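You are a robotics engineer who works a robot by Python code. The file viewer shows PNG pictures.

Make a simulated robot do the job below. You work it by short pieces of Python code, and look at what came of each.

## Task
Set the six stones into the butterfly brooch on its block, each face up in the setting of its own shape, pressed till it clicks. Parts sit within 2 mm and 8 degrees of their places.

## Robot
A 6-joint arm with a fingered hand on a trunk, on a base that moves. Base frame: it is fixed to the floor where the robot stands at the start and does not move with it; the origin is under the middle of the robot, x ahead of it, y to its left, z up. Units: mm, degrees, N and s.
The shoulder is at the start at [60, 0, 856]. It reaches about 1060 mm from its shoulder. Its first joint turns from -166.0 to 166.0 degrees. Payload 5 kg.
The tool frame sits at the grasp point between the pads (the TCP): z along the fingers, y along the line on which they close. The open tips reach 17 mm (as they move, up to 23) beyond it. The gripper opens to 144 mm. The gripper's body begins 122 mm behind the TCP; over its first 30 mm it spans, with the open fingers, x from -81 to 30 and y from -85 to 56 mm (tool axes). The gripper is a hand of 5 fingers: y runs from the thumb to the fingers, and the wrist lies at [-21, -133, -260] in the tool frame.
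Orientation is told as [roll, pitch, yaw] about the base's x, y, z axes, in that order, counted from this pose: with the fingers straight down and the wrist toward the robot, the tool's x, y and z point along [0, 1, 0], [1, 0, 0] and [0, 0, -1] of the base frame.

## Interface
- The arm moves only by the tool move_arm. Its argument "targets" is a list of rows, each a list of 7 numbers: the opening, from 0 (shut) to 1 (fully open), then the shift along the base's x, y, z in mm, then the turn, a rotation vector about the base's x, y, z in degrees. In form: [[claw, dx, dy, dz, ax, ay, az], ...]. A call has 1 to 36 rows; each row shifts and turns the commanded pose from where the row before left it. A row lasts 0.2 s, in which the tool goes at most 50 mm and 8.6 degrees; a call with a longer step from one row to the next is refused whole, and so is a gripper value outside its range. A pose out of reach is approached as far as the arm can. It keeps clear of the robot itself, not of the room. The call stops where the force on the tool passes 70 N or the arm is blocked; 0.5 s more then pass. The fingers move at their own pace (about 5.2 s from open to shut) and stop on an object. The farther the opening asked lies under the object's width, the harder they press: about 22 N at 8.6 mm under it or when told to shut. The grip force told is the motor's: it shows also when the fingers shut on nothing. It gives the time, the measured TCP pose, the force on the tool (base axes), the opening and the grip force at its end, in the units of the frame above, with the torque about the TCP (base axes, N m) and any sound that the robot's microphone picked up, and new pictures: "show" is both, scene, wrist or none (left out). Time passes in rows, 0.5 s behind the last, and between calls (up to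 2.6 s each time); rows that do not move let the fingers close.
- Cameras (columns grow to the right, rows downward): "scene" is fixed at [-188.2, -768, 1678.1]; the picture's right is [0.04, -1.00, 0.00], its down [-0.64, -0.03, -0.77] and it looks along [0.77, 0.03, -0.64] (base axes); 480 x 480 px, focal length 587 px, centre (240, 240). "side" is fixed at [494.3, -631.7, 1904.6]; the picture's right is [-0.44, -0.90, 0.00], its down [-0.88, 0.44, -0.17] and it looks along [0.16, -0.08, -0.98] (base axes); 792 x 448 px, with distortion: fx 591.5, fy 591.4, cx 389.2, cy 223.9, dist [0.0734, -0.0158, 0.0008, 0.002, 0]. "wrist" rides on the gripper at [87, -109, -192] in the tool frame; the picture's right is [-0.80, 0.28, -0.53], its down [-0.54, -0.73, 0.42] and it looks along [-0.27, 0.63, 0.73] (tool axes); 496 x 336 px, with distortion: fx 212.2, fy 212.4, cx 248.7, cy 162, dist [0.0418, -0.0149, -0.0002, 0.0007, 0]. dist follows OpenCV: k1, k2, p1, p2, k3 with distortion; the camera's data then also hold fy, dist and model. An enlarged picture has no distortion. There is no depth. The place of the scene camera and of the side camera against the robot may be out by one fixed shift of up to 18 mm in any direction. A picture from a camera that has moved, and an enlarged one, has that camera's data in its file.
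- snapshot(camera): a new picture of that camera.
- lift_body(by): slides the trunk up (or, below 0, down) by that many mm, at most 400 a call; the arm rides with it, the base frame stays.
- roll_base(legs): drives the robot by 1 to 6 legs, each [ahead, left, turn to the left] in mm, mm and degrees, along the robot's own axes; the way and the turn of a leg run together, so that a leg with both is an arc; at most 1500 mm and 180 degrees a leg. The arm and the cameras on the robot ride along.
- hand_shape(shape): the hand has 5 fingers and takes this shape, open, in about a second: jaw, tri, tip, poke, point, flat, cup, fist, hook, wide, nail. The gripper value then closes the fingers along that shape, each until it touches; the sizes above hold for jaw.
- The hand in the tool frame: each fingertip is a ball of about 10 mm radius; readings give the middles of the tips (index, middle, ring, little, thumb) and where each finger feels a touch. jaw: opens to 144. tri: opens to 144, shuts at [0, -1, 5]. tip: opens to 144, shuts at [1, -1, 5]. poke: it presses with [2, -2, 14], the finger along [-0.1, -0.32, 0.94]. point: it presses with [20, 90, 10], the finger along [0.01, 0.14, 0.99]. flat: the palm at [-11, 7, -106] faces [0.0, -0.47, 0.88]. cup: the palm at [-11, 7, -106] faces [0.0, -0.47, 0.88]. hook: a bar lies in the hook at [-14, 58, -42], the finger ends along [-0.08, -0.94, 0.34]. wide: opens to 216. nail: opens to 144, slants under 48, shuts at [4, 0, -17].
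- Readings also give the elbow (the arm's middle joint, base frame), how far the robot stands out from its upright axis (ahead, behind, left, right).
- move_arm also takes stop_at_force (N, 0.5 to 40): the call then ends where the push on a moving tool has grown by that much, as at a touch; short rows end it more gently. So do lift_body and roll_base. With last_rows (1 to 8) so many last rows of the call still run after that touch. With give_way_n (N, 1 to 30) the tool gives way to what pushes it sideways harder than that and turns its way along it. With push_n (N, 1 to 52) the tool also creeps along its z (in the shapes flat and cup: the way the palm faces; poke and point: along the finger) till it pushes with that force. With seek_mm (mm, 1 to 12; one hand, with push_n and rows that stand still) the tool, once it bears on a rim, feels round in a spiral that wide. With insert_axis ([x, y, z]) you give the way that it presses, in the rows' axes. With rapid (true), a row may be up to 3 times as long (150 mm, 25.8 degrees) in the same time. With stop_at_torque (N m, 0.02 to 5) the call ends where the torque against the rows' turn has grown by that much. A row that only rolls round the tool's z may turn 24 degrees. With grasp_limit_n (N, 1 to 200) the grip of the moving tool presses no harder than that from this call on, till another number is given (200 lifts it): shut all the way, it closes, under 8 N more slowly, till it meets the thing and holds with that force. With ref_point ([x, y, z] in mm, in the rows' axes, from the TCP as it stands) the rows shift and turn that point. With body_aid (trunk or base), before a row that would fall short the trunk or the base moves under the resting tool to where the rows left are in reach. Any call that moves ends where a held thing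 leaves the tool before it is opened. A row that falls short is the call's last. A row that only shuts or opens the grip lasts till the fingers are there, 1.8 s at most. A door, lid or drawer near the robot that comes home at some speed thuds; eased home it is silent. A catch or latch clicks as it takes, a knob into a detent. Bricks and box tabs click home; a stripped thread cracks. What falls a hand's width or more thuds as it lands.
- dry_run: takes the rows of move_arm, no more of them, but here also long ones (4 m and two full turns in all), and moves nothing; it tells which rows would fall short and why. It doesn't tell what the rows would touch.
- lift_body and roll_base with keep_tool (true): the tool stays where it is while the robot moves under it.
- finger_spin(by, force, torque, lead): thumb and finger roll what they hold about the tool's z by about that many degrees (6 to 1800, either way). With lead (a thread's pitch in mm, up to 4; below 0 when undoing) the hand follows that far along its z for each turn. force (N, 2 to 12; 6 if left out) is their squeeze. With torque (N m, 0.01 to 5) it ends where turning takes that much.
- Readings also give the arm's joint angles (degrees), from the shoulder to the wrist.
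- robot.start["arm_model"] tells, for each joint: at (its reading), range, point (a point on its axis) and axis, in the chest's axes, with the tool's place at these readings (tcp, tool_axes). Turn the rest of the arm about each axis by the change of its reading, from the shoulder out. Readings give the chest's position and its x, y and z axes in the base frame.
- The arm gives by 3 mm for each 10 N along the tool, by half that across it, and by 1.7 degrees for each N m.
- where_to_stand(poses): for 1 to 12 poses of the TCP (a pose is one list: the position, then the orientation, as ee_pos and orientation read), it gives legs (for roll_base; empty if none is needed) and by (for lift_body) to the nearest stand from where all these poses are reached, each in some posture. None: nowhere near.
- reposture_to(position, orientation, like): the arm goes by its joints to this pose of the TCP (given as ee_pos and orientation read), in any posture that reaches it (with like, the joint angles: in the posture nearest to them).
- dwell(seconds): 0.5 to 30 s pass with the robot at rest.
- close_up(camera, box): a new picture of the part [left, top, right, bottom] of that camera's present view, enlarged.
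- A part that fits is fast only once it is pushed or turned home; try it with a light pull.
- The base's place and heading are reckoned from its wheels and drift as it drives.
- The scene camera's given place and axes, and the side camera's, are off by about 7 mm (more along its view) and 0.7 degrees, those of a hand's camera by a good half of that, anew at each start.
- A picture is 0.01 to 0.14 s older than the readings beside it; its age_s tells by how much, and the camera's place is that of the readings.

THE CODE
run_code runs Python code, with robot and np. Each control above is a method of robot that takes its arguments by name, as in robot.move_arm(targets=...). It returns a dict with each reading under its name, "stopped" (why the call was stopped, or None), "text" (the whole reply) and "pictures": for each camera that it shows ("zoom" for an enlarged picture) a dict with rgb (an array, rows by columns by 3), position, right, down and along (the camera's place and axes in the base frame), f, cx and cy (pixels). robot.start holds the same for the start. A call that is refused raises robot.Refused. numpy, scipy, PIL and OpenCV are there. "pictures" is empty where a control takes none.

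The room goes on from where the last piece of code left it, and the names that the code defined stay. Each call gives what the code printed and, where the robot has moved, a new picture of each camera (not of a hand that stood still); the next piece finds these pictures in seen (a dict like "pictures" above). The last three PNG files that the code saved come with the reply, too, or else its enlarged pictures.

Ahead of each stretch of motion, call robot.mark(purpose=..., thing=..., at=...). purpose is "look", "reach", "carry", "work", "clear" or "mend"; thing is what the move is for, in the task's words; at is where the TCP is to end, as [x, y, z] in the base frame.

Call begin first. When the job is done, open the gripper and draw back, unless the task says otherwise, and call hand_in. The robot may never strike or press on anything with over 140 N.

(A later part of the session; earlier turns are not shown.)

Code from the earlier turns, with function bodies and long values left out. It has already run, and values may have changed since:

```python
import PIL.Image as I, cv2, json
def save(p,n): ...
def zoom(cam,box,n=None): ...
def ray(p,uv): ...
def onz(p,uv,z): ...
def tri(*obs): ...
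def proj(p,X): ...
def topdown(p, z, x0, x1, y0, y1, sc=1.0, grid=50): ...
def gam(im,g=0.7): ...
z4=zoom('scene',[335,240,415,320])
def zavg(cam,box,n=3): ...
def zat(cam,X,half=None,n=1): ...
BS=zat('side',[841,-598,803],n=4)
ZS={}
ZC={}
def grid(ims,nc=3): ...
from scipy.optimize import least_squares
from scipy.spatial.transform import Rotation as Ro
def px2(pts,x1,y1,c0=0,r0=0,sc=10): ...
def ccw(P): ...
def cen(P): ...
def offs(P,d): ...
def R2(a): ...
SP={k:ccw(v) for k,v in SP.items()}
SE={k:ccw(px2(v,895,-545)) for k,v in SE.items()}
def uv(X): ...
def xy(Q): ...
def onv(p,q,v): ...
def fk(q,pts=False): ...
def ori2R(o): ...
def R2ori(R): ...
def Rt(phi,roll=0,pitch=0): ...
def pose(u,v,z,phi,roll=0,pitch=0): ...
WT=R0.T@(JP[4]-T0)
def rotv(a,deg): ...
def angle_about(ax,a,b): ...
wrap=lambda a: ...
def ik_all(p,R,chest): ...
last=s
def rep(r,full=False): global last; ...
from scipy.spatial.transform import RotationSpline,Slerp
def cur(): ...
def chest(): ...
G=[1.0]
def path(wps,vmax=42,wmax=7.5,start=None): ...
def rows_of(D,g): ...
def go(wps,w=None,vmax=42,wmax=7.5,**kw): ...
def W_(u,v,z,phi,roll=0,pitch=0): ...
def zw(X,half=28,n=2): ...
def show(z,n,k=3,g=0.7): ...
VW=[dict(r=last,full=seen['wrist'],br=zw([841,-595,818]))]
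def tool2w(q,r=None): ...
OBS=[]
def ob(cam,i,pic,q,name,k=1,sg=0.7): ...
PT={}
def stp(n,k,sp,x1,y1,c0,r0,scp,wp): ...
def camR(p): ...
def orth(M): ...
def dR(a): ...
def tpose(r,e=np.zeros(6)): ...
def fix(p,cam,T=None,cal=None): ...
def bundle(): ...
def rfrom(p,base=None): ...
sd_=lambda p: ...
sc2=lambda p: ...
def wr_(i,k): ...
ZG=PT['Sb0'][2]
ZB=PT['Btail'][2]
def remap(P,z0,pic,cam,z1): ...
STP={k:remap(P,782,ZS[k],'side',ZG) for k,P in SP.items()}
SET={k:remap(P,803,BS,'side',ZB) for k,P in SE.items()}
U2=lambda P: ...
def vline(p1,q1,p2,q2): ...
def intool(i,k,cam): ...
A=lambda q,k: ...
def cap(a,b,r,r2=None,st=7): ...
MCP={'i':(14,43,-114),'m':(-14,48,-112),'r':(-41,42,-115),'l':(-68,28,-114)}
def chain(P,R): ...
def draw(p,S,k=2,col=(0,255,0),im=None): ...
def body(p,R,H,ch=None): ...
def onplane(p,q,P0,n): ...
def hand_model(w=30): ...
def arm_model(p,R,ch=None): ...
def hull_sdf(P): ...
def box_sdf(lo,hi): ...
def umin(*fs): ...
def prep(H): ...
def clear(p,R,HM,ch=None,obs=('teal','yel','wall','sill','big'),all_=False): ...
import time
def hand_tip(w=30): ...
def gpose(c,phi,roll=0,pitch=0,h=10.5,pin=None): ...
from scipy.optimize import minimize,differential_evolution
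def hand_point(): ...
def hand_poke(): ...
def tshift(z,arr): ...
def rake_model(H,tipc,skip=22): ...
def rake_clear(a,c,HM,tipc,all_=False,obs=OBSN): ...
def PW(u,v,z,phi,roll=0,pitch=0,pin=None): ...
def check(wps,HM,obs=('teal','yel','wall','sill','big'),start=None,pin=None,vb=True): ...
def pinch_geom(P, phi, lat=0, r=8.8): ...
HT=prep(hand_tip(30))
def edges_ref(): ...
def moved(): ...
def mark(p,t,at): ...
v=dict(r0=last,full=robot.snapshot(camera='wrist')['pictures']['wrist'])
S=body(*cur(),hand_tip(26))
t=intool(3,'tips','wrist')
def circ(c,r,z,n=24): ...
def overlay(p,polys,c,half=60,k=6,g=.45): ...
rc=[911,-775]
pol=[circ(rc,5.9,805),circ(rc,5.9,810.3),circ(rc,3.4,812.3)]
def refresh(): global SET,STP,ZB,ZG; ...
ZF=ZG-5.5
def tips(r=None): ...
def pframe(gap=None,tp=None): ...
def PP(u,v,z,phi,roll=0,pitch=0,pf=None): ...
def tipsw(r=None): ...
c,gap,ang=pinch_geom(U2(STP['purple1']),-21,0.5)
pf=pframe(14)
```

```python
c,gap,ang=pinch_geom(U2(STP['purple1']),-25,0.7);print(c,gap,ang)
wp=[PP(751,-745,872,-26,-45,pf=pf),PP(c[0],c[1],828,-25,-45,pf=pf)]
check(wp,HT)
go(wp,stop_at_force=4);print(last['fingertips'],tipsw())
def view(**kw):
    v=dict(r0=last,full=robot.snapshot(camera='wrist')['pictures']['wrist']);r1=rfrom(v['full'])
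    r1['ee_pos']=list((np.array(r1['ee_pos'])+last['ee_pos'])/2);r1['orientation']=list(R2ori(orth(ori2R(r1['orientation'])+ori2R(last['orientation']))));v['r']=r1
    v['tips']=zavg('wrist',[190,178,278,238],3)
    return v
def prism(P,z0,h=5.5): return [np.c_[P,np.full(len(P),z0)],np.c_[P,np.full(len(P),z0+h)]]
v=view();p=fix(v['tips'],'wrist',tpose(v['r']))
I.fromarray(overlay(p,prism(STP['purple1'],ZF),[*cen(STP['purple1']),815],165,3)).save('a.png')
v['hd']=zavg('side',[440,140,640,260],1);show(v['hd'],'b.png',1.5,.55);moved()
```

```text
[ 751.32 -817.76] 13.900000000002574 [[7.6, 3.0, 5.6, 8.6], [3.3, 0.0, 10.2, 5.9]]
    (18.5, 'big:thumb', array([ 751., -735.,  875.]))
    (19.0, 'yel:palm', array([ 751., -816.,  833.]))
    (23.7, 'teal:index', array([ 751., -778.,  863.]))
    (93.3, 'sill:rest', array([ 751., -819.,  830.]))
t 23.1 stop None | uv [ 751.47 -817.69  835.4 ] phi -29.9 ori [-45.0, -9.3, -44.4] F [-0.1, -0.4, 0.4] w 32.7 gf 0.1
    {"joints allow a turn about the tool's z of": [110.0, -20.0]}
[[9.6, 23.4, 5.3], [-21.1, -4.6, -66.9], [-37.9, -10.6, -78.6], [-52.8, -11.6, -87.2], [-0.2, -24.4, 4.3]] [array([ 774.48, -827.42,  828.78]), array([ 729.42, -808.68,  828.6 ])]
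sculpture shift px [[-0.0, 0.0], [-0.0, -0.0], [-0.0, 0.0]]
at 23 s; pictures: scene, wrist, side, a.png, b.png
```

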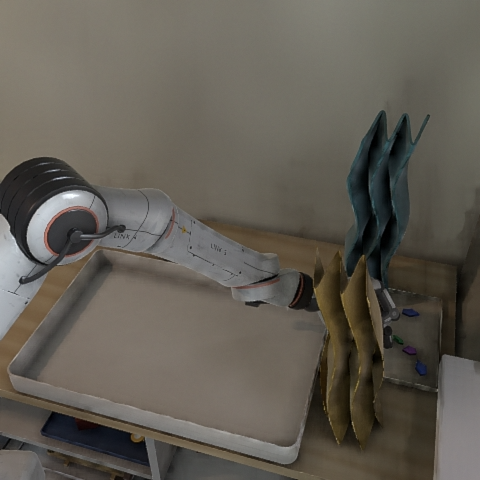

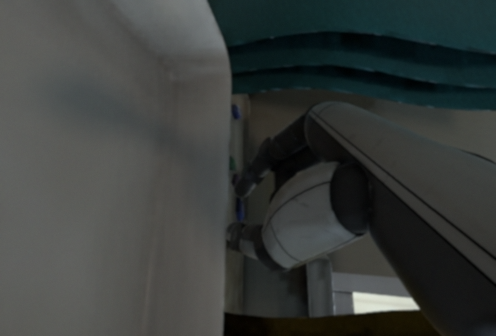

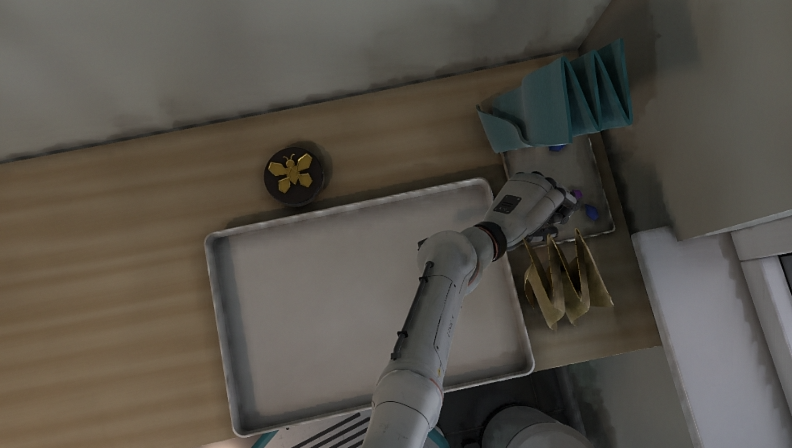

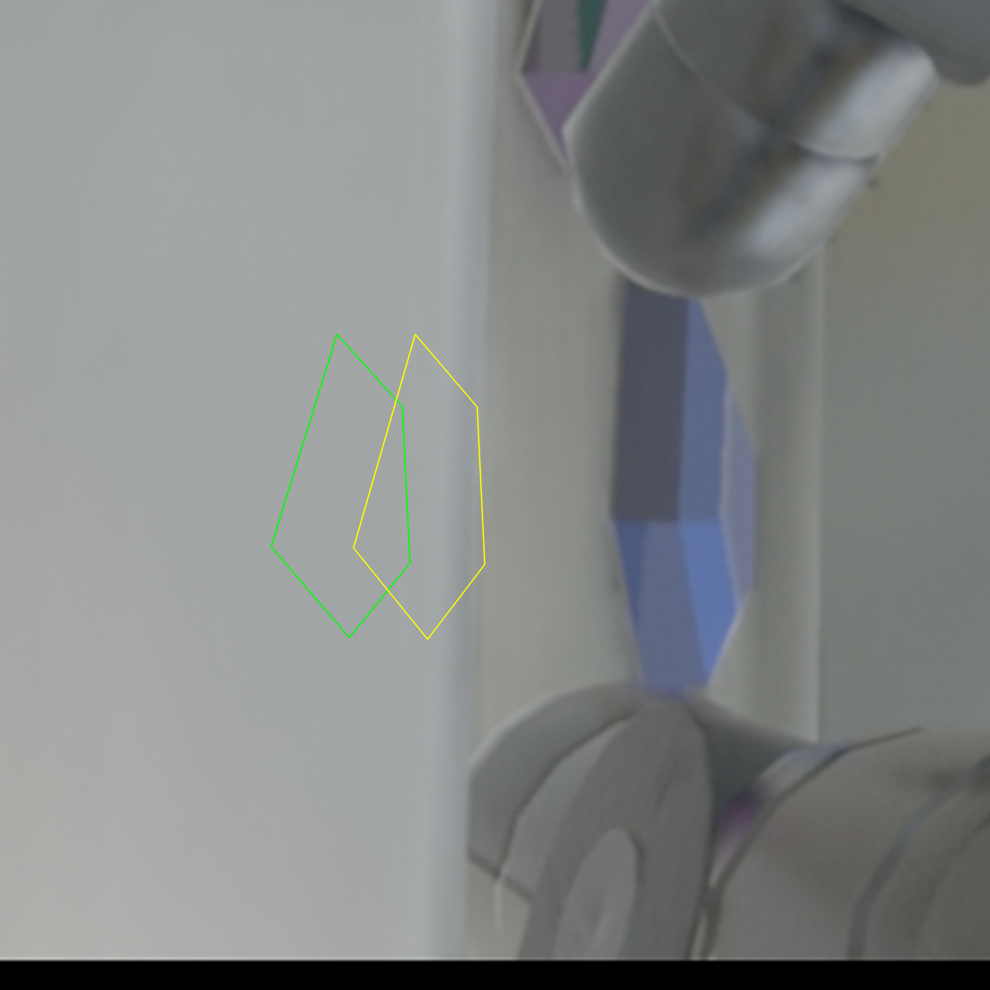

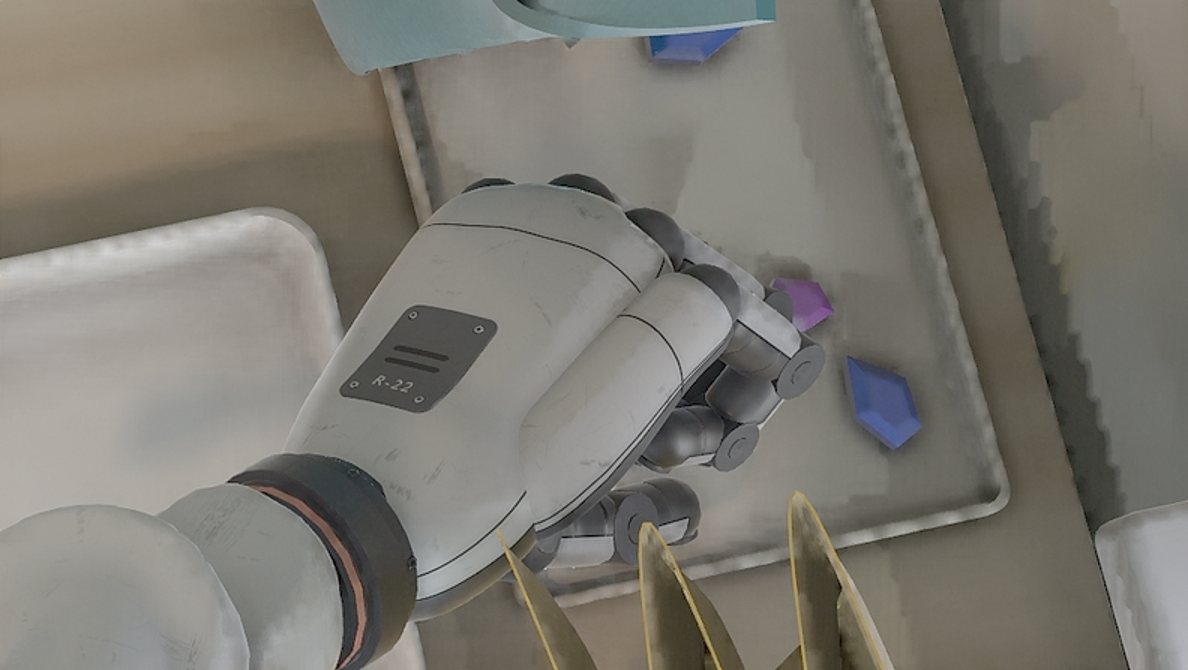

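```python
print(last['text'])
za=zavg('scene',[365,290,450,390],2);show(za,'a.png',2.5,.5)
zb_=zat('side',xy([780,-860,808]),n=2);show(zb_,'b.png',2,.5)
zc_=zavg('wrist',[190,90,330,260],2);show(zc_,'c.png',3,.45)
```

```text
clock: 23.1
ee_pos: [522.8, -979.8, 835.4]
orientation: [-45.0, -9.3, -44.4]
wrist_force: [-0.1, -0.4, 0.4]
moment: [-0.01, 0.0, 0.03]
gripper_width: 32.7
gripper_force: 0.1
shape: tip
fingertips: [[9.6, 23.4, 5.3], [-21.1, -4.6, -66.9], [-37.9, -10.6, -78.6], [-52.8, -11.6, -87.2], [-0.2, -24.4, 4.3]]
joint angles: [49.1, 42.5, 0.0, 95.4, -125.0, 39.4, 74.9]
elbow: [321.3, -515.3, 1290.8]
joints allow a turn about the tool's z of: [110.0, -20.0]
trunk travel left (down, up): [-465.0, 125.0]
robot x, y, heading: [91.0, -317.5, -0.0]
stands out: [539.0, 319.0, 319.0, 701.0]
chest position: [89.7, -311.4, 1055.5]
chest axes: [[1.0, 0.002, -0.0008], [-0.002, 1.0, 0.0012], [0.0008, -0.0012, 1.0]]
at 23 s; pictures: a.png, b.png, c.png
```

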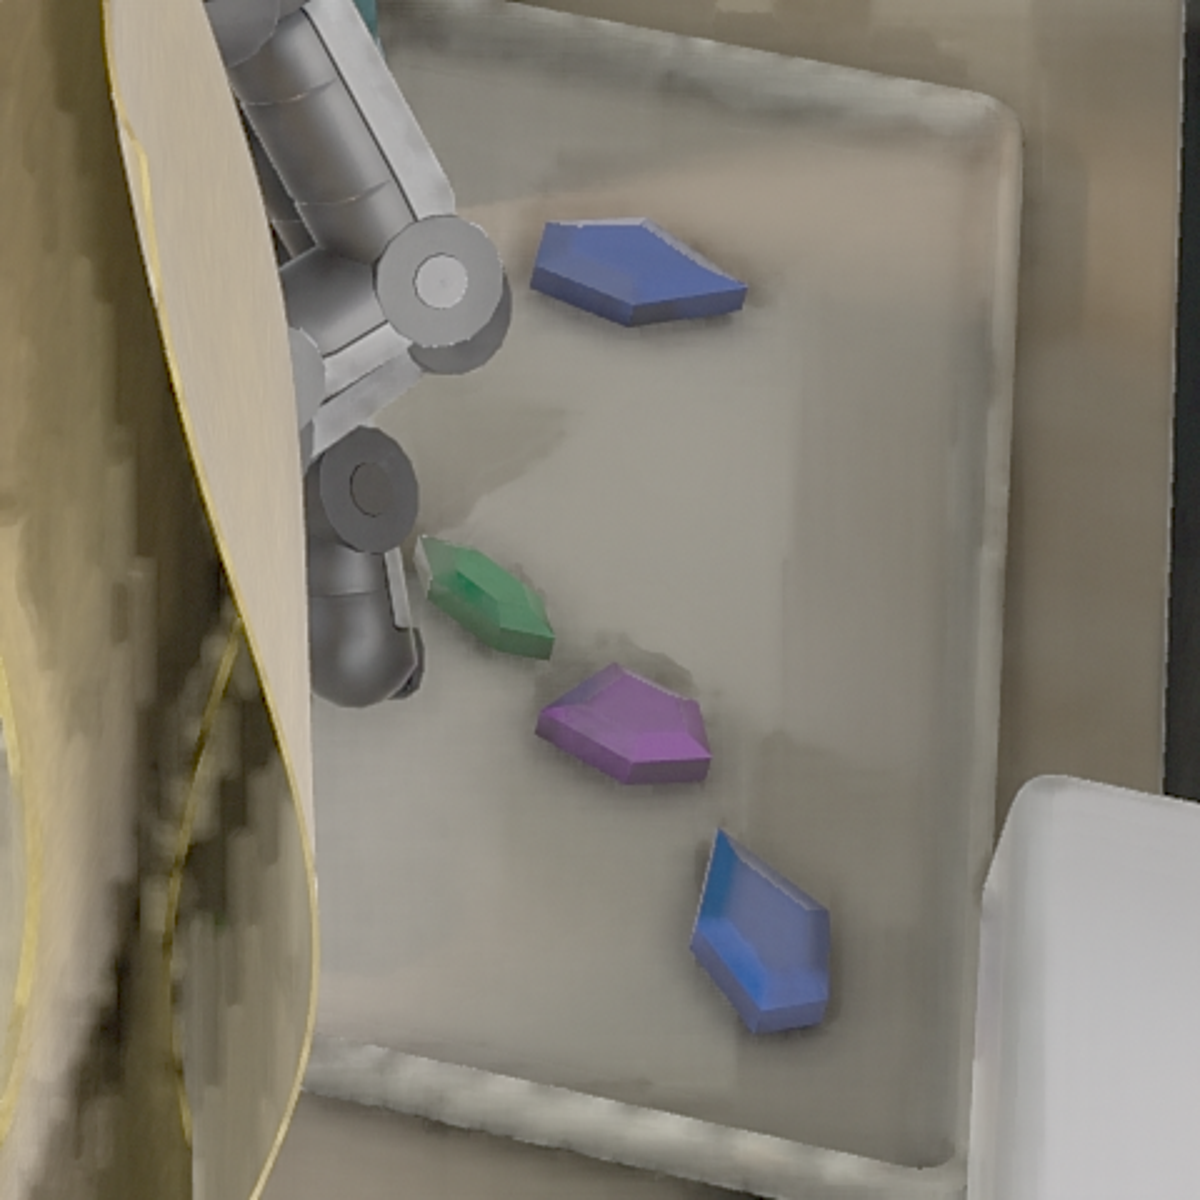

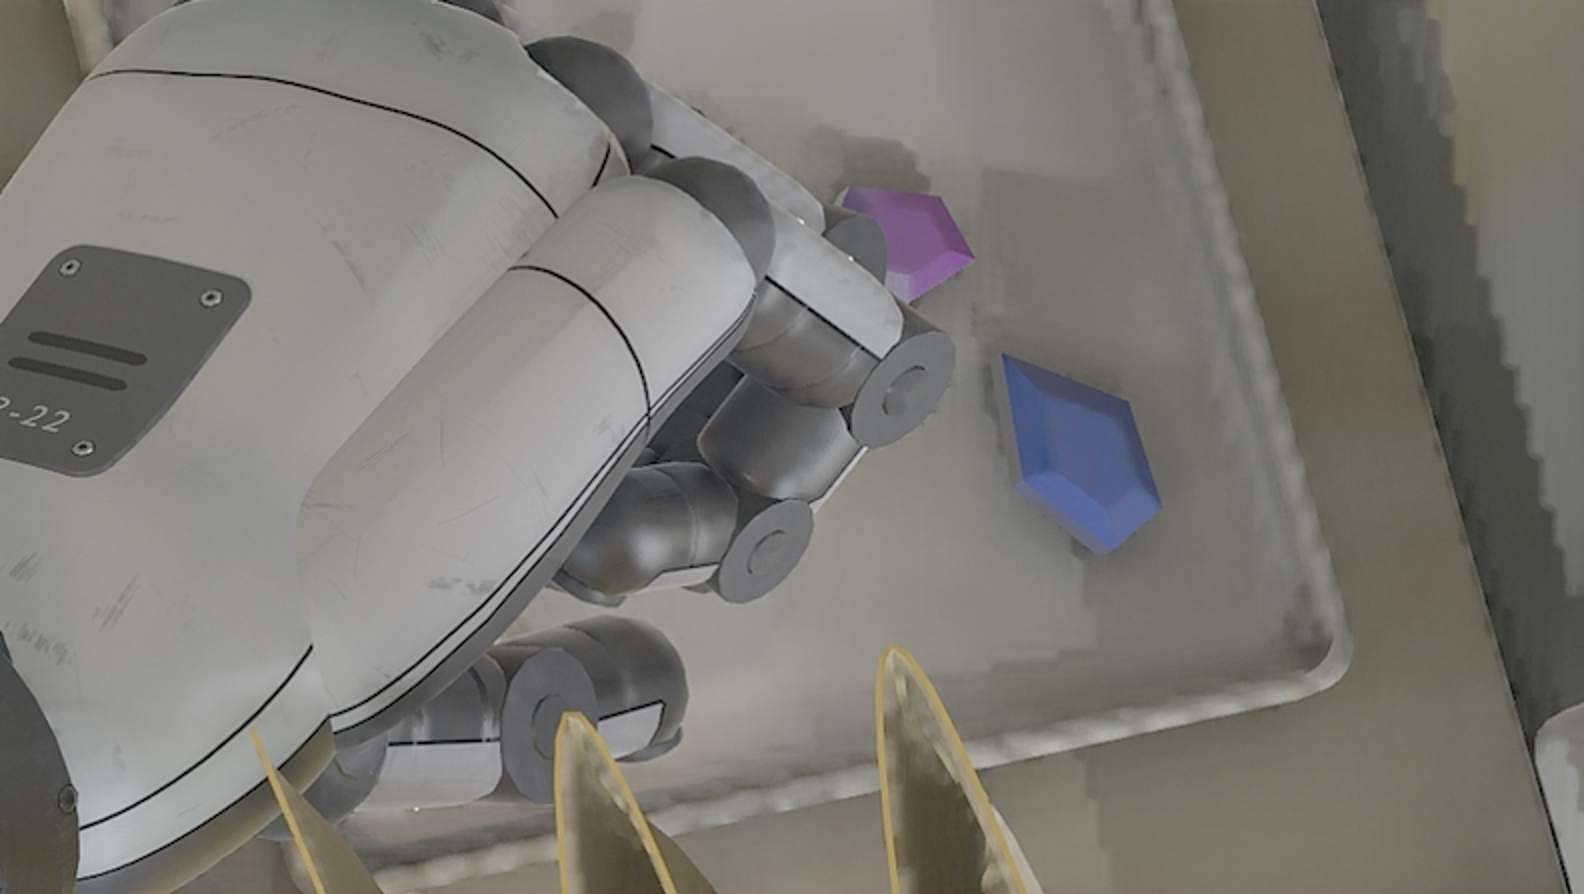

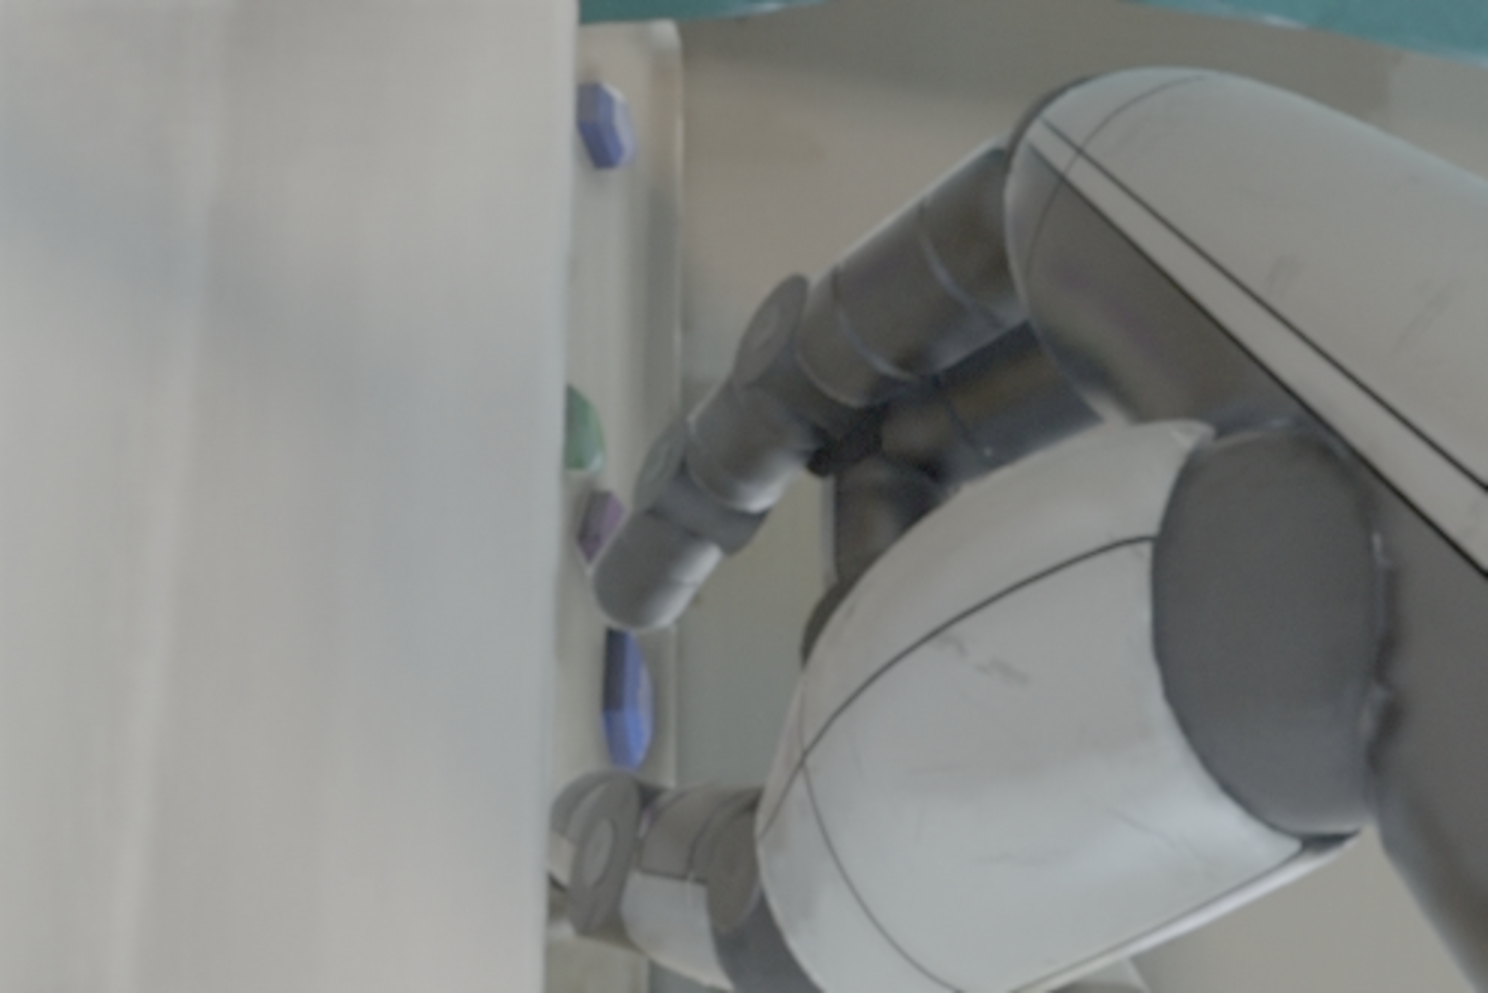

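```python
zc_=zavg('wrist',[240,125,323,181],3);show(zc_,'a.png',3,.35)
zp=zat('scene',xy([810,-885,785]),n=3)
P=np.array([onz(sc2(za),A(q,2.5),ZG)[:2] for q in[(543,712),(616,662),(698,702),(711,757),(632,761)]]);P=ccw(P);print(U2(cen(P)),np.linalg.norm(np.roll(P,-1,0)-P,axis=1))
for k in('purple1','purple2'):
    Q=STP[k]-cen(STP[k]);r=least_squares(lambda q:(Q@R2(q[2]).T+q[:2]-P).ravel(),[*cen(P),0]);print(k,r.x,np.sqrt(2*r.cost/5))
```

```text
[ 789.58 -872.29] [15.61 12.72 11.23 14.   17.3 ]
purple1 [  546.03 -1042.17    -1.22] 0.19867626701939783
purple2 [  545.37 -1042.11   -33.55] 2.1227089823529726
at 23 s; pictures: a.png
```

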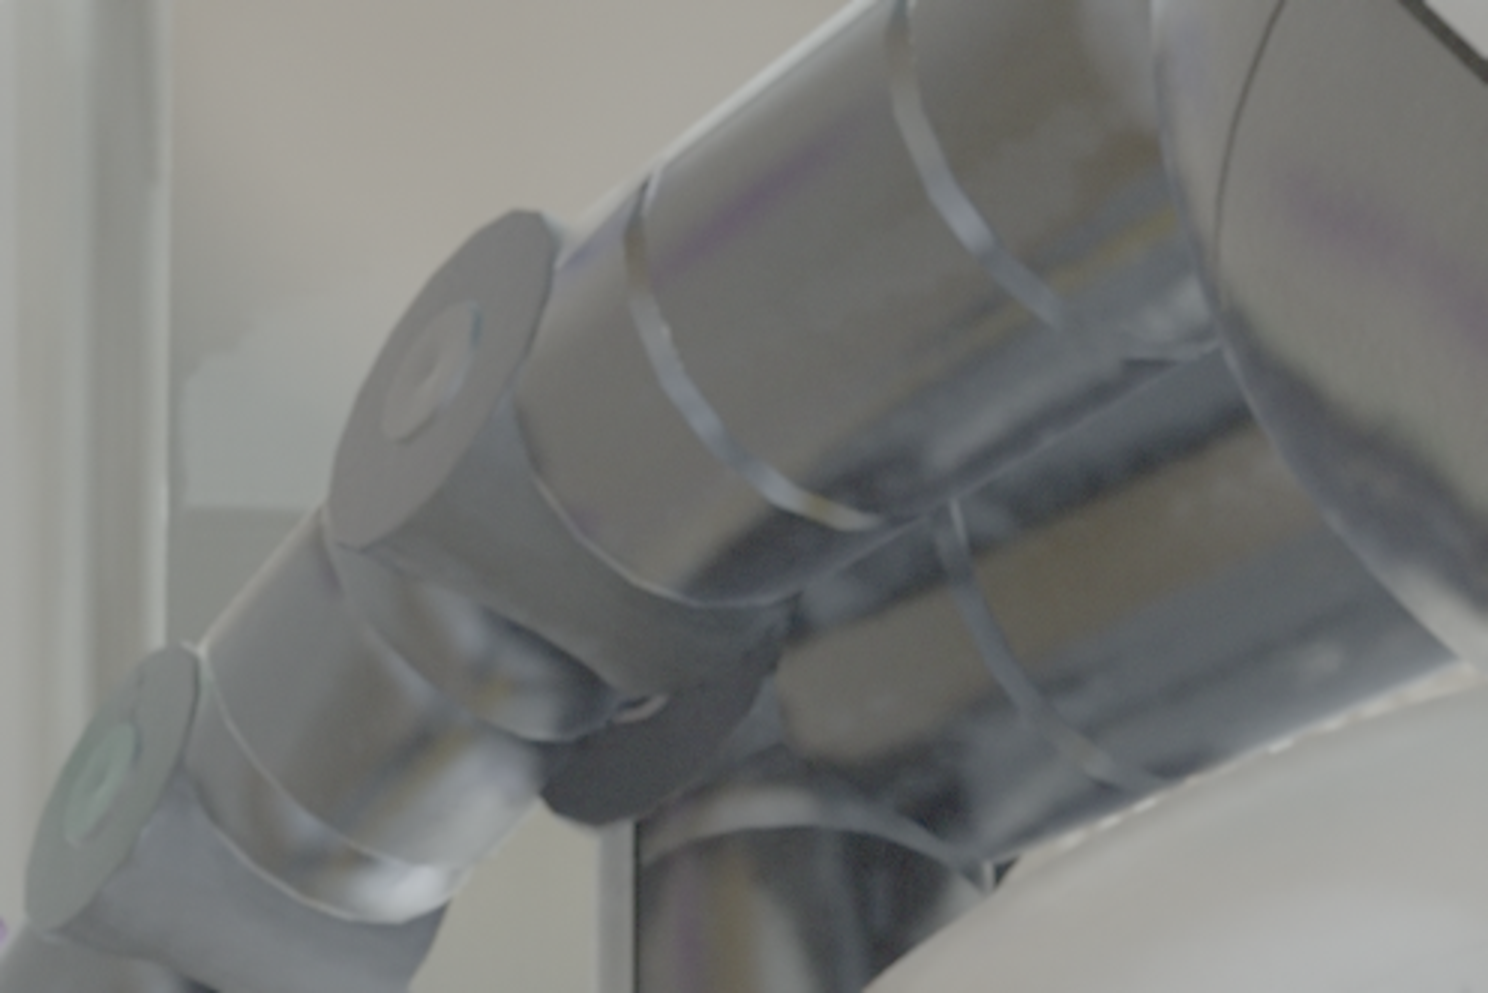

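```python
Q=STP['purple1']-cen(STP['purple1']);STP['purple1']=Q@R2(-1.2).T+[546.03,-1042.17]
HN=prep(hand_model(26))
for phi in(-106,-98,-90,-75,-60,-45,-36,-28,-22):
    out=[]
    for ro in range(-55,31,5):
        best=max((clear(*gpose(xy([u,v_,805]),phi,ro,h=11),HN)[0],u,v_) for u in range(745,831,10) for v_ in(-785,-800,-815))
        if best[0]>8: out.append((ro,*best))
    print(phi,out)
```

```text
-106 [(25, 10.7, 815, -800), (30, 9.2, 825, -800)]
-98 []
-90 [(-15, 14.8, 745, -800), (-10, 14.2, 765, -800), (-5, 12.5, 785, -800), (0, 11.1, 805, -800), (5, 9.9, 825, -800)]
-75 [(-40, 9.4, 745, -800), (-35, 12.1, 745, -815), (-30, 13.4, 745, -815), (-25, 18.8, 745, -815), (-20, 14.5, 775, -800), (-15, 15.4, 785, -800), (-10, 13.2, 795, -800)]
-60 [(-50, 11.4, 755, -815), (-45, 16.7, 755, -815), (-40, 21.1, 745, -815), (-35, 24.4, 755, -815), (-30, 27.1, 755, -815), (-25, 18.0, 765, -815), (-20, 16.1, 775, -800)]
-45 [(-50, 9.1, 765, -815), (-45, 15.1, 755, -815), (-40, 21.0, 755, -815), (-35, 24.1, 755, -815), (-30, 18.3, 765, -800), (-25, 8.3, 775, -785)]
-36 [(-50, 9.5, 765, -815), (-45, 15.7, 765, -815), (-40, 21.9, 755, -815), (-35, 18.4, 765, -800), (-30, 9.8, 775, -785)]
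-28 [(-50, 10.7, 775, -815), (-45, 17.4, 765, -815), (-40, 17.1, 765, -815), (-35, 13.5, 775, -800), (-30, 8.4, 785, -785)]
-22 [(-50, 10.7, 775, -815), (-45, 19.5, 775, -815), (-40, 17.1, 775, -800), (-35, 14.0, 775, -785)]
at 23 s; pictures: none, as the robot has not moved
```

```python
def rake_hm(w,skip=24):
    H=hand_model(w) if w<48 else hand_tip(w);tc=np.array([3.6,10+w/2,-16]) if w<48 else np.array([1,10+w/2,5.])
    S,lab=rake_model(H,tc,skip);return (S,lab),tc
def rclear(a,c,HM,tc,obs=('tealS','yel','wall','sill','big')):
    R=Rt(*a);p=c-R@tc;r=clear(p,R,HM,obs=obs,all_=True)
    if r[0]==-99: return [(-99,'ik')],-99
    S,lab=HM;m=np.array([l!='index' for l in lab]);zz=(p+S[:,:3]@R.T)[:,2]-S[:,3]
    return r,min(zz[m].min()-813,(zz[~m].min()-813)*3)
def score(a,c,HM,tc,ref=None):
    r,fl=rclear(a,c,HM,tc);sc=min(r[0][0],fl*3,22)
    return -sc+(0 if ref is None else 0.06*np.degrees(Ro.from_matrix(Rt(*a)@ref.T).magnitude()))
t0=time.time()
for nm,c in {'green':[810,-847,822.5],'purple1':[790,-872,822.5],'blue1':[752,-893,822.5],'blue2':[889,-860,822.5],'purple2':[835,-777,822.5]}.items():
    for w in(26,70,140):
        HM_,tc=rake_hm(w)
        r=differential_evolution(score,[(-150,10),(-60,60),(-40,45)],args=(xy(c),HM_,tc,Rt(-35,-38)),seed=1,popsize=10,maxiter=20,tol=0,polish=False)
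        R=Rt(*r.x);cl_,fl=rclear(r.x,xy(c),HM_,tc);print(nm,w,r.x.round(),cl_[:3],round(fl),'W',uv(xy(c)-R@tc+R@WT).round())
print(time.time()-t0, uv(Rt(0,0,10)[:,1]))
```

```text
green 26 [-10. -55.   5.] [(9.8, 'tealS:rest'), (10.4, 'big:cam'), (12.9, 'yel:arm')] 5 W [ 702. -638.  994.]
green 70 [-118.   39.    5.] [(22.6, 'big:thumb'), (22.8, 'yel:wrist'), (23.2, 'tealS:cam')] 8 W [ 722. -619. 1030.]
green 140 [-46.   8.  24.] [(21.0, 'tealS:cam'), (21.3, 'yel:arm'), (39.9, 'sill:rest')] 56 W [ 705. -824. 1146.]
purple1 26 [-21. -55.   7.] [(16.4, 'tealS:palm'), (16.8, 'yel:arm'), (16.9, 'big:cam')] 6 W [ 731. -649. 1001.]
purple1 70 [-25. -51.   5.] [(22.9, 'tealS:rest'), (23.1, 'yel:wrist'), (38.4, 'big:cam')] 7 W [ 725. -629. 1021.]
purple1 140 [-51. -35.   7.] [(17.2, 'tealS:palm'), (18.3, 'yel:thumb'), (18.5, 'big:thumb')] 19 W [ 777. -644. 1076.]
blue1 26 [-45. -53.   8.] [(24.9, 'yel:arm'), (27.4, 'big:cam'), (36.6, 'tealS:arm')] 8 W [ 786. -674. 1011.]
blue1 70 [-46. -49.   5.] [(24.8, 'yel:thumb'), (33.5, 'tealS:palm'), (48.7, 'big:cam')] 8 W [ 775. -650. 1030.]
blue1 140 [-122.    6.   27.] [(14.7, 'yel:palm'), (14.9, 'sill:rest'), (15.0, 'tealS:arm')] 55 W [ 745. -807. 1153.]
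blue2 26 [-87.  19.  -3.] [(-3.8, 'tealS:thumb'), (-3.7, 'yel:arm'), (50.5, 'wall:index')] -1 W [ 779. -697. 1037.]
blue2 70 [ -1. -59.  -1.] [(-14.3, 'tealS:palm'), (-8.7, 'big:cam'), (16.9, 'yel:arm')] -2 W [ 712. -641.  974.]
blue2 140 [-33.   1.  13.] [(0.0, 'tealS:palm'), (0.3, 'yel:arm'), (48.3, 'wall:rest')] 37 W [ 752. -802. 1130.]
purple2 26 [  1. -38.  -1.] [(-1.9, 'tealS:index'), (-0.8, 'yel:wrist'), (22.3, 'big:thumb')] 0 W [ 672. -647. 1026.]
purple2 70 [-125.   19.   11.] [(10.9, 'big:rest'), (10.9, 'tealS:thumb'), (56.6, 'yel:arm')] 17 W [ 819. -609. 1095.]
purple2 140 [-97.  14.  21.] [(22.3, 'yel:arm'), (22.5, 'tealS:palm'), (26.1, 'big:thumb')] 52 W [ 764. -657. 1134.]
49.657594203948975 [ 0.98  0.   -0.17]
at 23 s; pictures: none, as the robot has not moved
```

```python
HO=prep(hand_tip(144));ALL=('teal','yel','wall','sill','big','rim','floor')
p,R=cur()
for d in([0,0,0],[0,0,8],[8,0,8]): print(d,clear(p+xy(d),R,HO,obs=ALL,all_=True)[:4])
for phi,ro in((-36,-38),(-42,-38),(-45,-42)):
  for u,v_ in((760,-810),(768,-820),(775,-815)): print(phi,ro,u,v_,clear(*gpose(xy([u,v_,805]),phi,ro,h=42),HO,obs=ALL,all_=True)[:4])
for k in('green','purple1','blue1'):
    c=U2(cen(STP[k]));print(k,sorted([(clear(*gpose(xy([*c,805]),phi,ro,h=11),HN),phi,ro) for phi in range(-50,-5,4) for ro in range(-58,-35,2)],reverse=True)[:4])
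H_=hand_tip(27);H_['index']=chain([MCP['i'],(11,48,-50),(10,37,-20),(9.6,23.4,5.3)],[13,14,12,10]);tc=np.array([9.6,23.4,5.3]);HM_=rake_model(H_,tc,24)
r=differential_evolution(score,[(-80,10),(-60,0),(-20,20)],args=(xy([810.3,-847,822.5]),HM_,tc,R),seed=1,popsize=10,maxiter=20,tol=0,polish=False);print(r.x,rclear(r.x,xy([810.3,-847,822.5]),HM_,tc))
```

```text
[0, 0, 0] [(1.5, 'floor:thumb'), (10.7, 'yel:thumb'), (15.6, 'big:thumb'), (17.7, 'rim:thumb')]
[0, 0, 8] [(9.2, 'yel:thumb'), (9.5, 'floor:thumb'), (20.4, 'rim:thumb'), (21.0, 'big:thumb')]
[8, 0, 8] [(9.5, 'floor:thumb'), (13.5, 'rim:thumb'), (17.1, 'yel:thumb'), (19.7, 'teal:index')]
-36 -38 760 -810 [(15.0, 'floor:thumb'), (15.5, 'yel:thumb'), (19.2, 'teal:index'), (19.7, 'rim:thumb')]
-36 -38 768 -820 [(11.4, 'teal:index'), (12.6, 'yel:arm'), (14.0, 'rim:thumb'), (15.0, 'floor:thumb')]
-36 -38 775 -815 [(4.7, 'teal:index'), (10.3, 'rim:thumb'), (15.0, 'floor:thumb'), (20.5, 'yel:arm')]
-42 -38 760 -810 [(15.0, 'floor:thumb'), (16.4, 'teal:palm'), (16.5, 'rim:thumb'), (20.7, 'yel:thumb')]
-42 -38 768 -820 [(8.6, 'teal:palm'), (11.6, 'rim:thumb'), (15.0, 'floor:thumb'), (26.4, 'yel:arm')]
-42 -38 775 -815 [(1.9, 'teal:palm'), (9.0, 'rim:thumb'), (15.0, 'floor:thumb'), (28.0, 'big:thumb')]
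-45 -42 760 -810 [(12.6, 'teal:palm'), (16.1, 'floor:thumb'), (16.2, 'rim:thumb'), (20.2, 'big:thumb')]
-45 -42 768 -820 [(4.9, 'teal:palm'), (11.8, 'rim:thumb'), (16.1, 'floor:thumb'), (28.9, 'big:thumb')]
-45 -42 775 -815 [(-1.9, 'teal:palm'), (9.7, 'rim:thumb'), (16.1, 'floor:thumb'), (24.5, 'big:thumb')]
green [((-7.2, 'teal:index'), -6, -52), ((-7.2, 'teal:index'), -6, -54), ((-7.6, 'teal:index'), -10, -52), ((-7.6, 'teal:index'), -10, -54)]
purple1 [((6.4, 'teal:index'), -22, -50), ((5.6, 'teal:palm'), -46, -36), ((3.7, 'big:cam'), -22, -52), ((3.6, 'teal:palm'), -42, -38)]
blue1 [((16.3, 'yel:arm'), -46, -48), ((14.7, 'teal:arm'), -50, -46), ((13.5, 'teal:arm'), -50, -48), ((11.0, 'yel:arm'), -42, -48)]
[-11.72 -52.72  -1.8 ] ([(13.3, 'tealS:rest'), (13.3, 'yel:wrist'), (21.7, 'big:cam'), (104.1, 'sill:thumb'), (114.7, 'wall:thumb')], np.float64(4.625279619935554))
at 23 s; pictures: none, as the robot has not moved
```

```python
def ppath(wps,pin,n=3):
    # waypoints given as (point uvz, R): densify so that the point 'pin' runs on straight lines
    p0,r0=cur();q0=uv(p0+r0@pin);out=[]
    for q,R in wps:
        q=np.array(q,float);m=n if np.degrees(Ro.from_matrix(R@r0.T).magnitude())>8 else 1
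        sl=Slerp([0,1],Ro.from_matrix([r0,R]))
        for t in np.linspace(0,1,m+1)[1:]:
            r=sl(t).as_matrix();out.append((xy(q0+(q-q0)*t)-r@pin,r))
        q0,r0=q,R
    return out
last=dict(last,ee_pos=v['r']['ee_pos'],orientation=v['r']['orientation'])
Rg=Rt(-14,-52,0);cg=U2(cen(STP['green']))
wp=ppath([([*cg,827.5],Rg)],tc);check(wp,HM_,obs=('teal','tealS','yel','big','rim'),pin=tc)
mark('reach','green body stone',wp[-1][0])
go(wp,stop_at_force=3);v=view();print(last['fingertips'],tipsw(),tipsw(v['r']))
za=zavg('scene',[365,295,445,375],2);show(za,'a.png',2,.5);show(v['tips'],'b.png',2,.45);v['hd']=zavg('side',[440,140,640,260],1);show(v['hd'],'c.png',1.5,.55)
```

```text
(2.4, 'teal:rest', array([ 810., -847.,  828.]))
    (7.0, 'tealS:rest', array([ 810., -847.,  828.]))
    (11.2, 'rim:thumb', array([ 774., -827.,  829.]))
    (18.1, 'yel:palm', array([ 774., -827.,  829.]))
t 25.6 stop None | uv [ 786.27 -843.61  837.8 ] phi -14.0 ori [-51.7, -0.1, -28.5] F [0.6, 0.3, 0.2] w 32.7 gf 0.1
    {"joints allow a turn about the tool's z of": [120.0, -10.0]}
[[9.6, 23.4, 5.3], [-21.1, -4.6, -66.9], [-36.9, -10.1, -77.5], [-52.4, -12.1, -87.2], [-0.2, -24.4, 4.3]] [array([ 809.42, -847.53,  827.02]), array([ 761.75, -841.1 ,  835.25])] [array([ 808.38, -847.06,  827.54]), array([ 760.71, -840.66,  835.83])]
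at 26 s; pictures: scene, wrist, side, a.png, b.png, c.png
```

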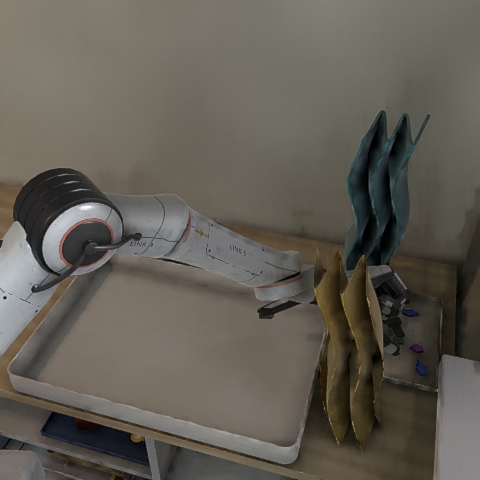

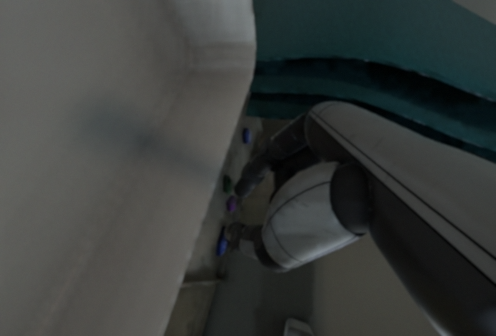

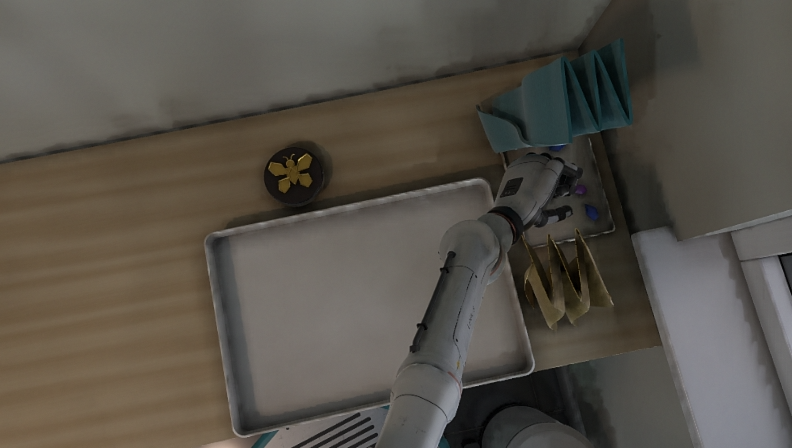

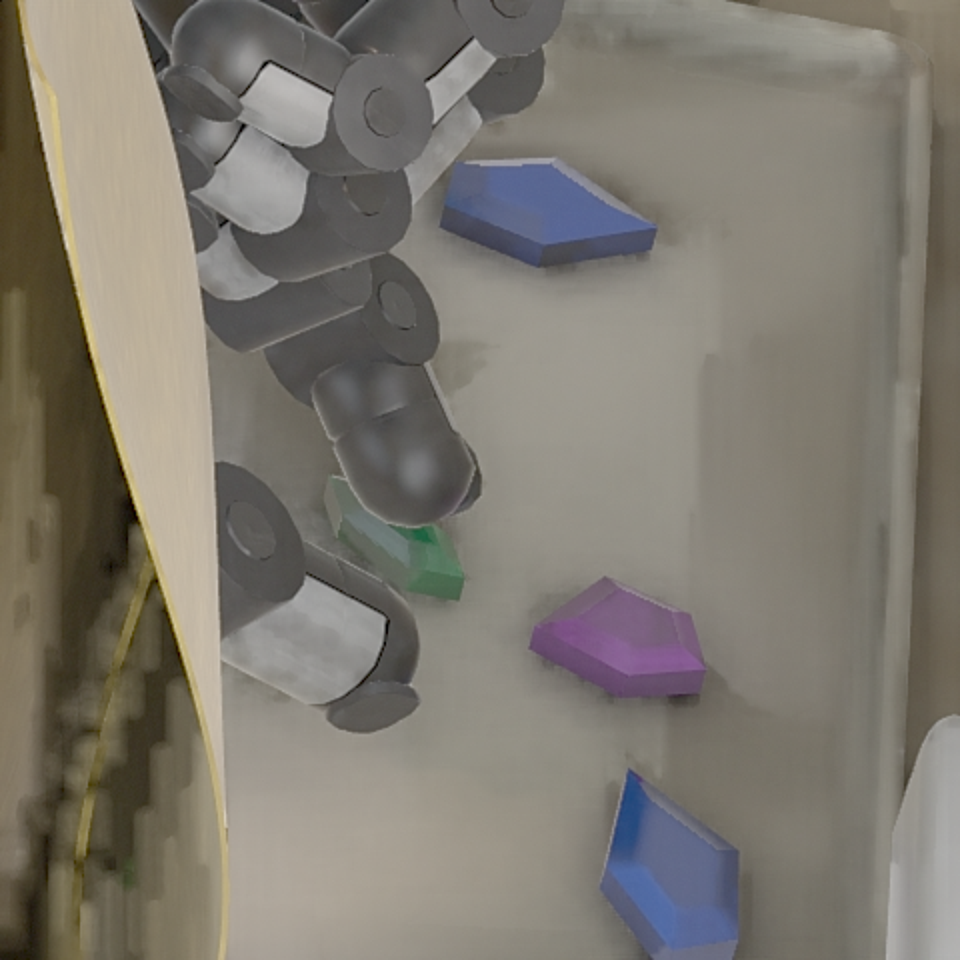

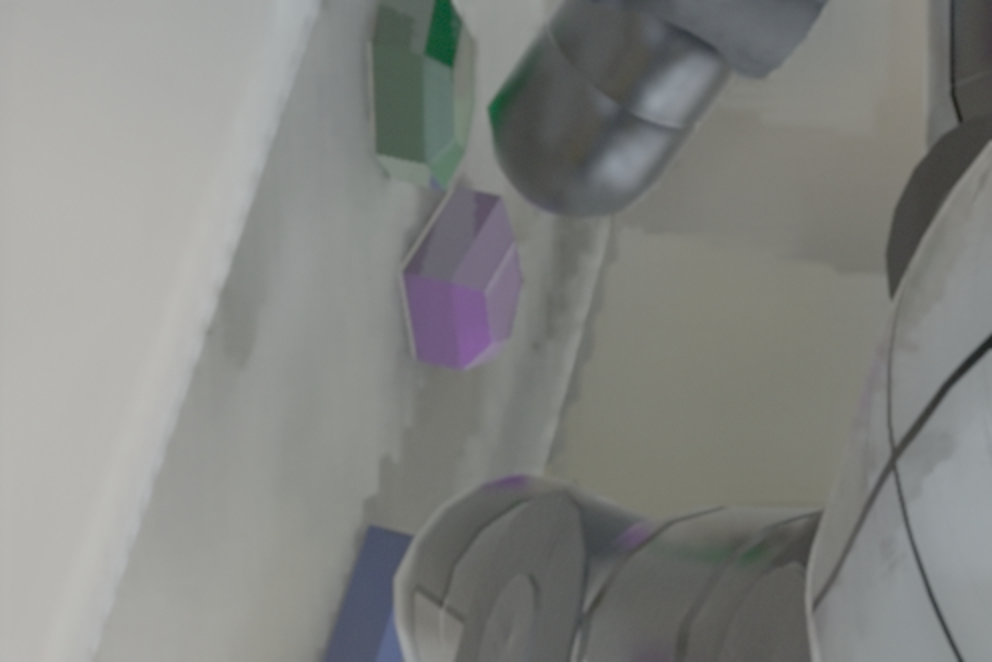

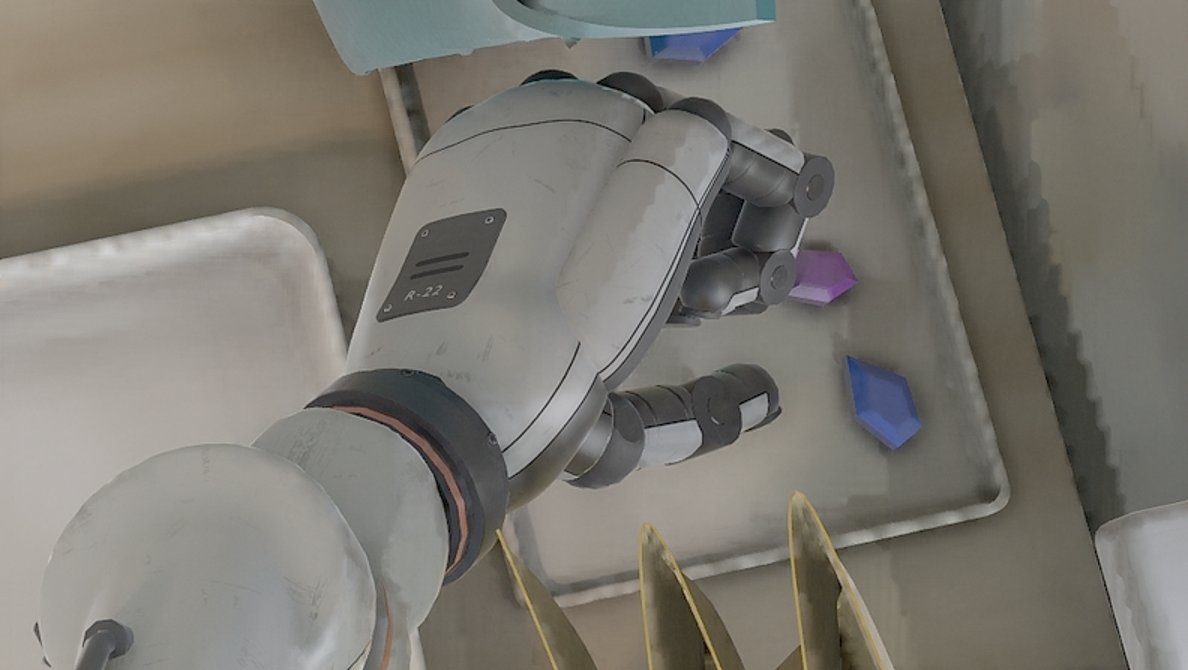

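```python
X,r=tri((sc2(za),A((408,460),2)),(fix(v['tips'],'wrist',tpose(v['r'])),A((587,122),2)));print(uv(X),r,cg)
def rel(steps,w=None,**kw):
    if w is not None: G[0]=w/144
    return rep(robot.move_arm(targets=[[float(G[0]),*map(float,xy(d[:3])),*(map(float,xy(d[3:])) if len(d)>3 else (0.,0.,0.))] for d in steps],**kw))
d=cg-(uv(X)[:2]+tipsw(v['r'])[0][:2])/2;print(d)
rel([[d[0],d[1],-2]]+[[0,0,-1]]*6,stop_at_force=1.5);print(last['fingertips'],tipsw())
wp=ppath([([768,-814,tipsw()[0][2]],Rt(-28,-48,0))],tips()[0]);check(wp,HM_,obs=('teal','tealS','yel','big','rim'),pin=tc)
v=view();show(v['tips'],'b.png',2,.45)
```

```text
[ 808.63 -846.31  826.83] [0.8, 0.8] [ 810.31 -847.03]
[ 1.8  -0.34]
t 27.4 stop stopped in row 7: the force on the tool changed by as much as was asked; the commanded pose now lies on the row's line, as far along as the tool got | uv [ 788.61 -842.69  832.9 ] phi -14.0 ori [-51.7, -0.1, -28.5] F [0.4, -0.2, 1.4] w 30.6 gf 0.0
    {'touch': [[16.4, 23.7, 12.1], None, None, None, None], "joints allow a turn about the tool's z of": [120.0, -10.0], 'stopped in row 7': "the force on the tool changed by as much as was asked; the commanded pose now lies on the row's line, as far along as the tool got"}
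[[7.4, 23.8, 5.6], [-20.0, -6.2, -67.8], [-37.3, -9.6, -78.5], [-53.0, -11.8, -87.1], [-0.2, -24.4, 4.3]] [array([ 811.77, -848.26,  823.66]), array([ 764.09, -840.18,  830.35])]
    (2.4, 'teal:rest', array([ 812., -847.,  822.]))
    (6.8, 'tealS:rest', array([ 812., -847.,  822.]))
    (8.7, 'rim:thumb', array([ 768., -812.,  822.]))
    (21.7, 'yel:wrist', array([ 812., -847.,  822.]))
at 27 s; pictures: scene, wrist, side, b.png
```

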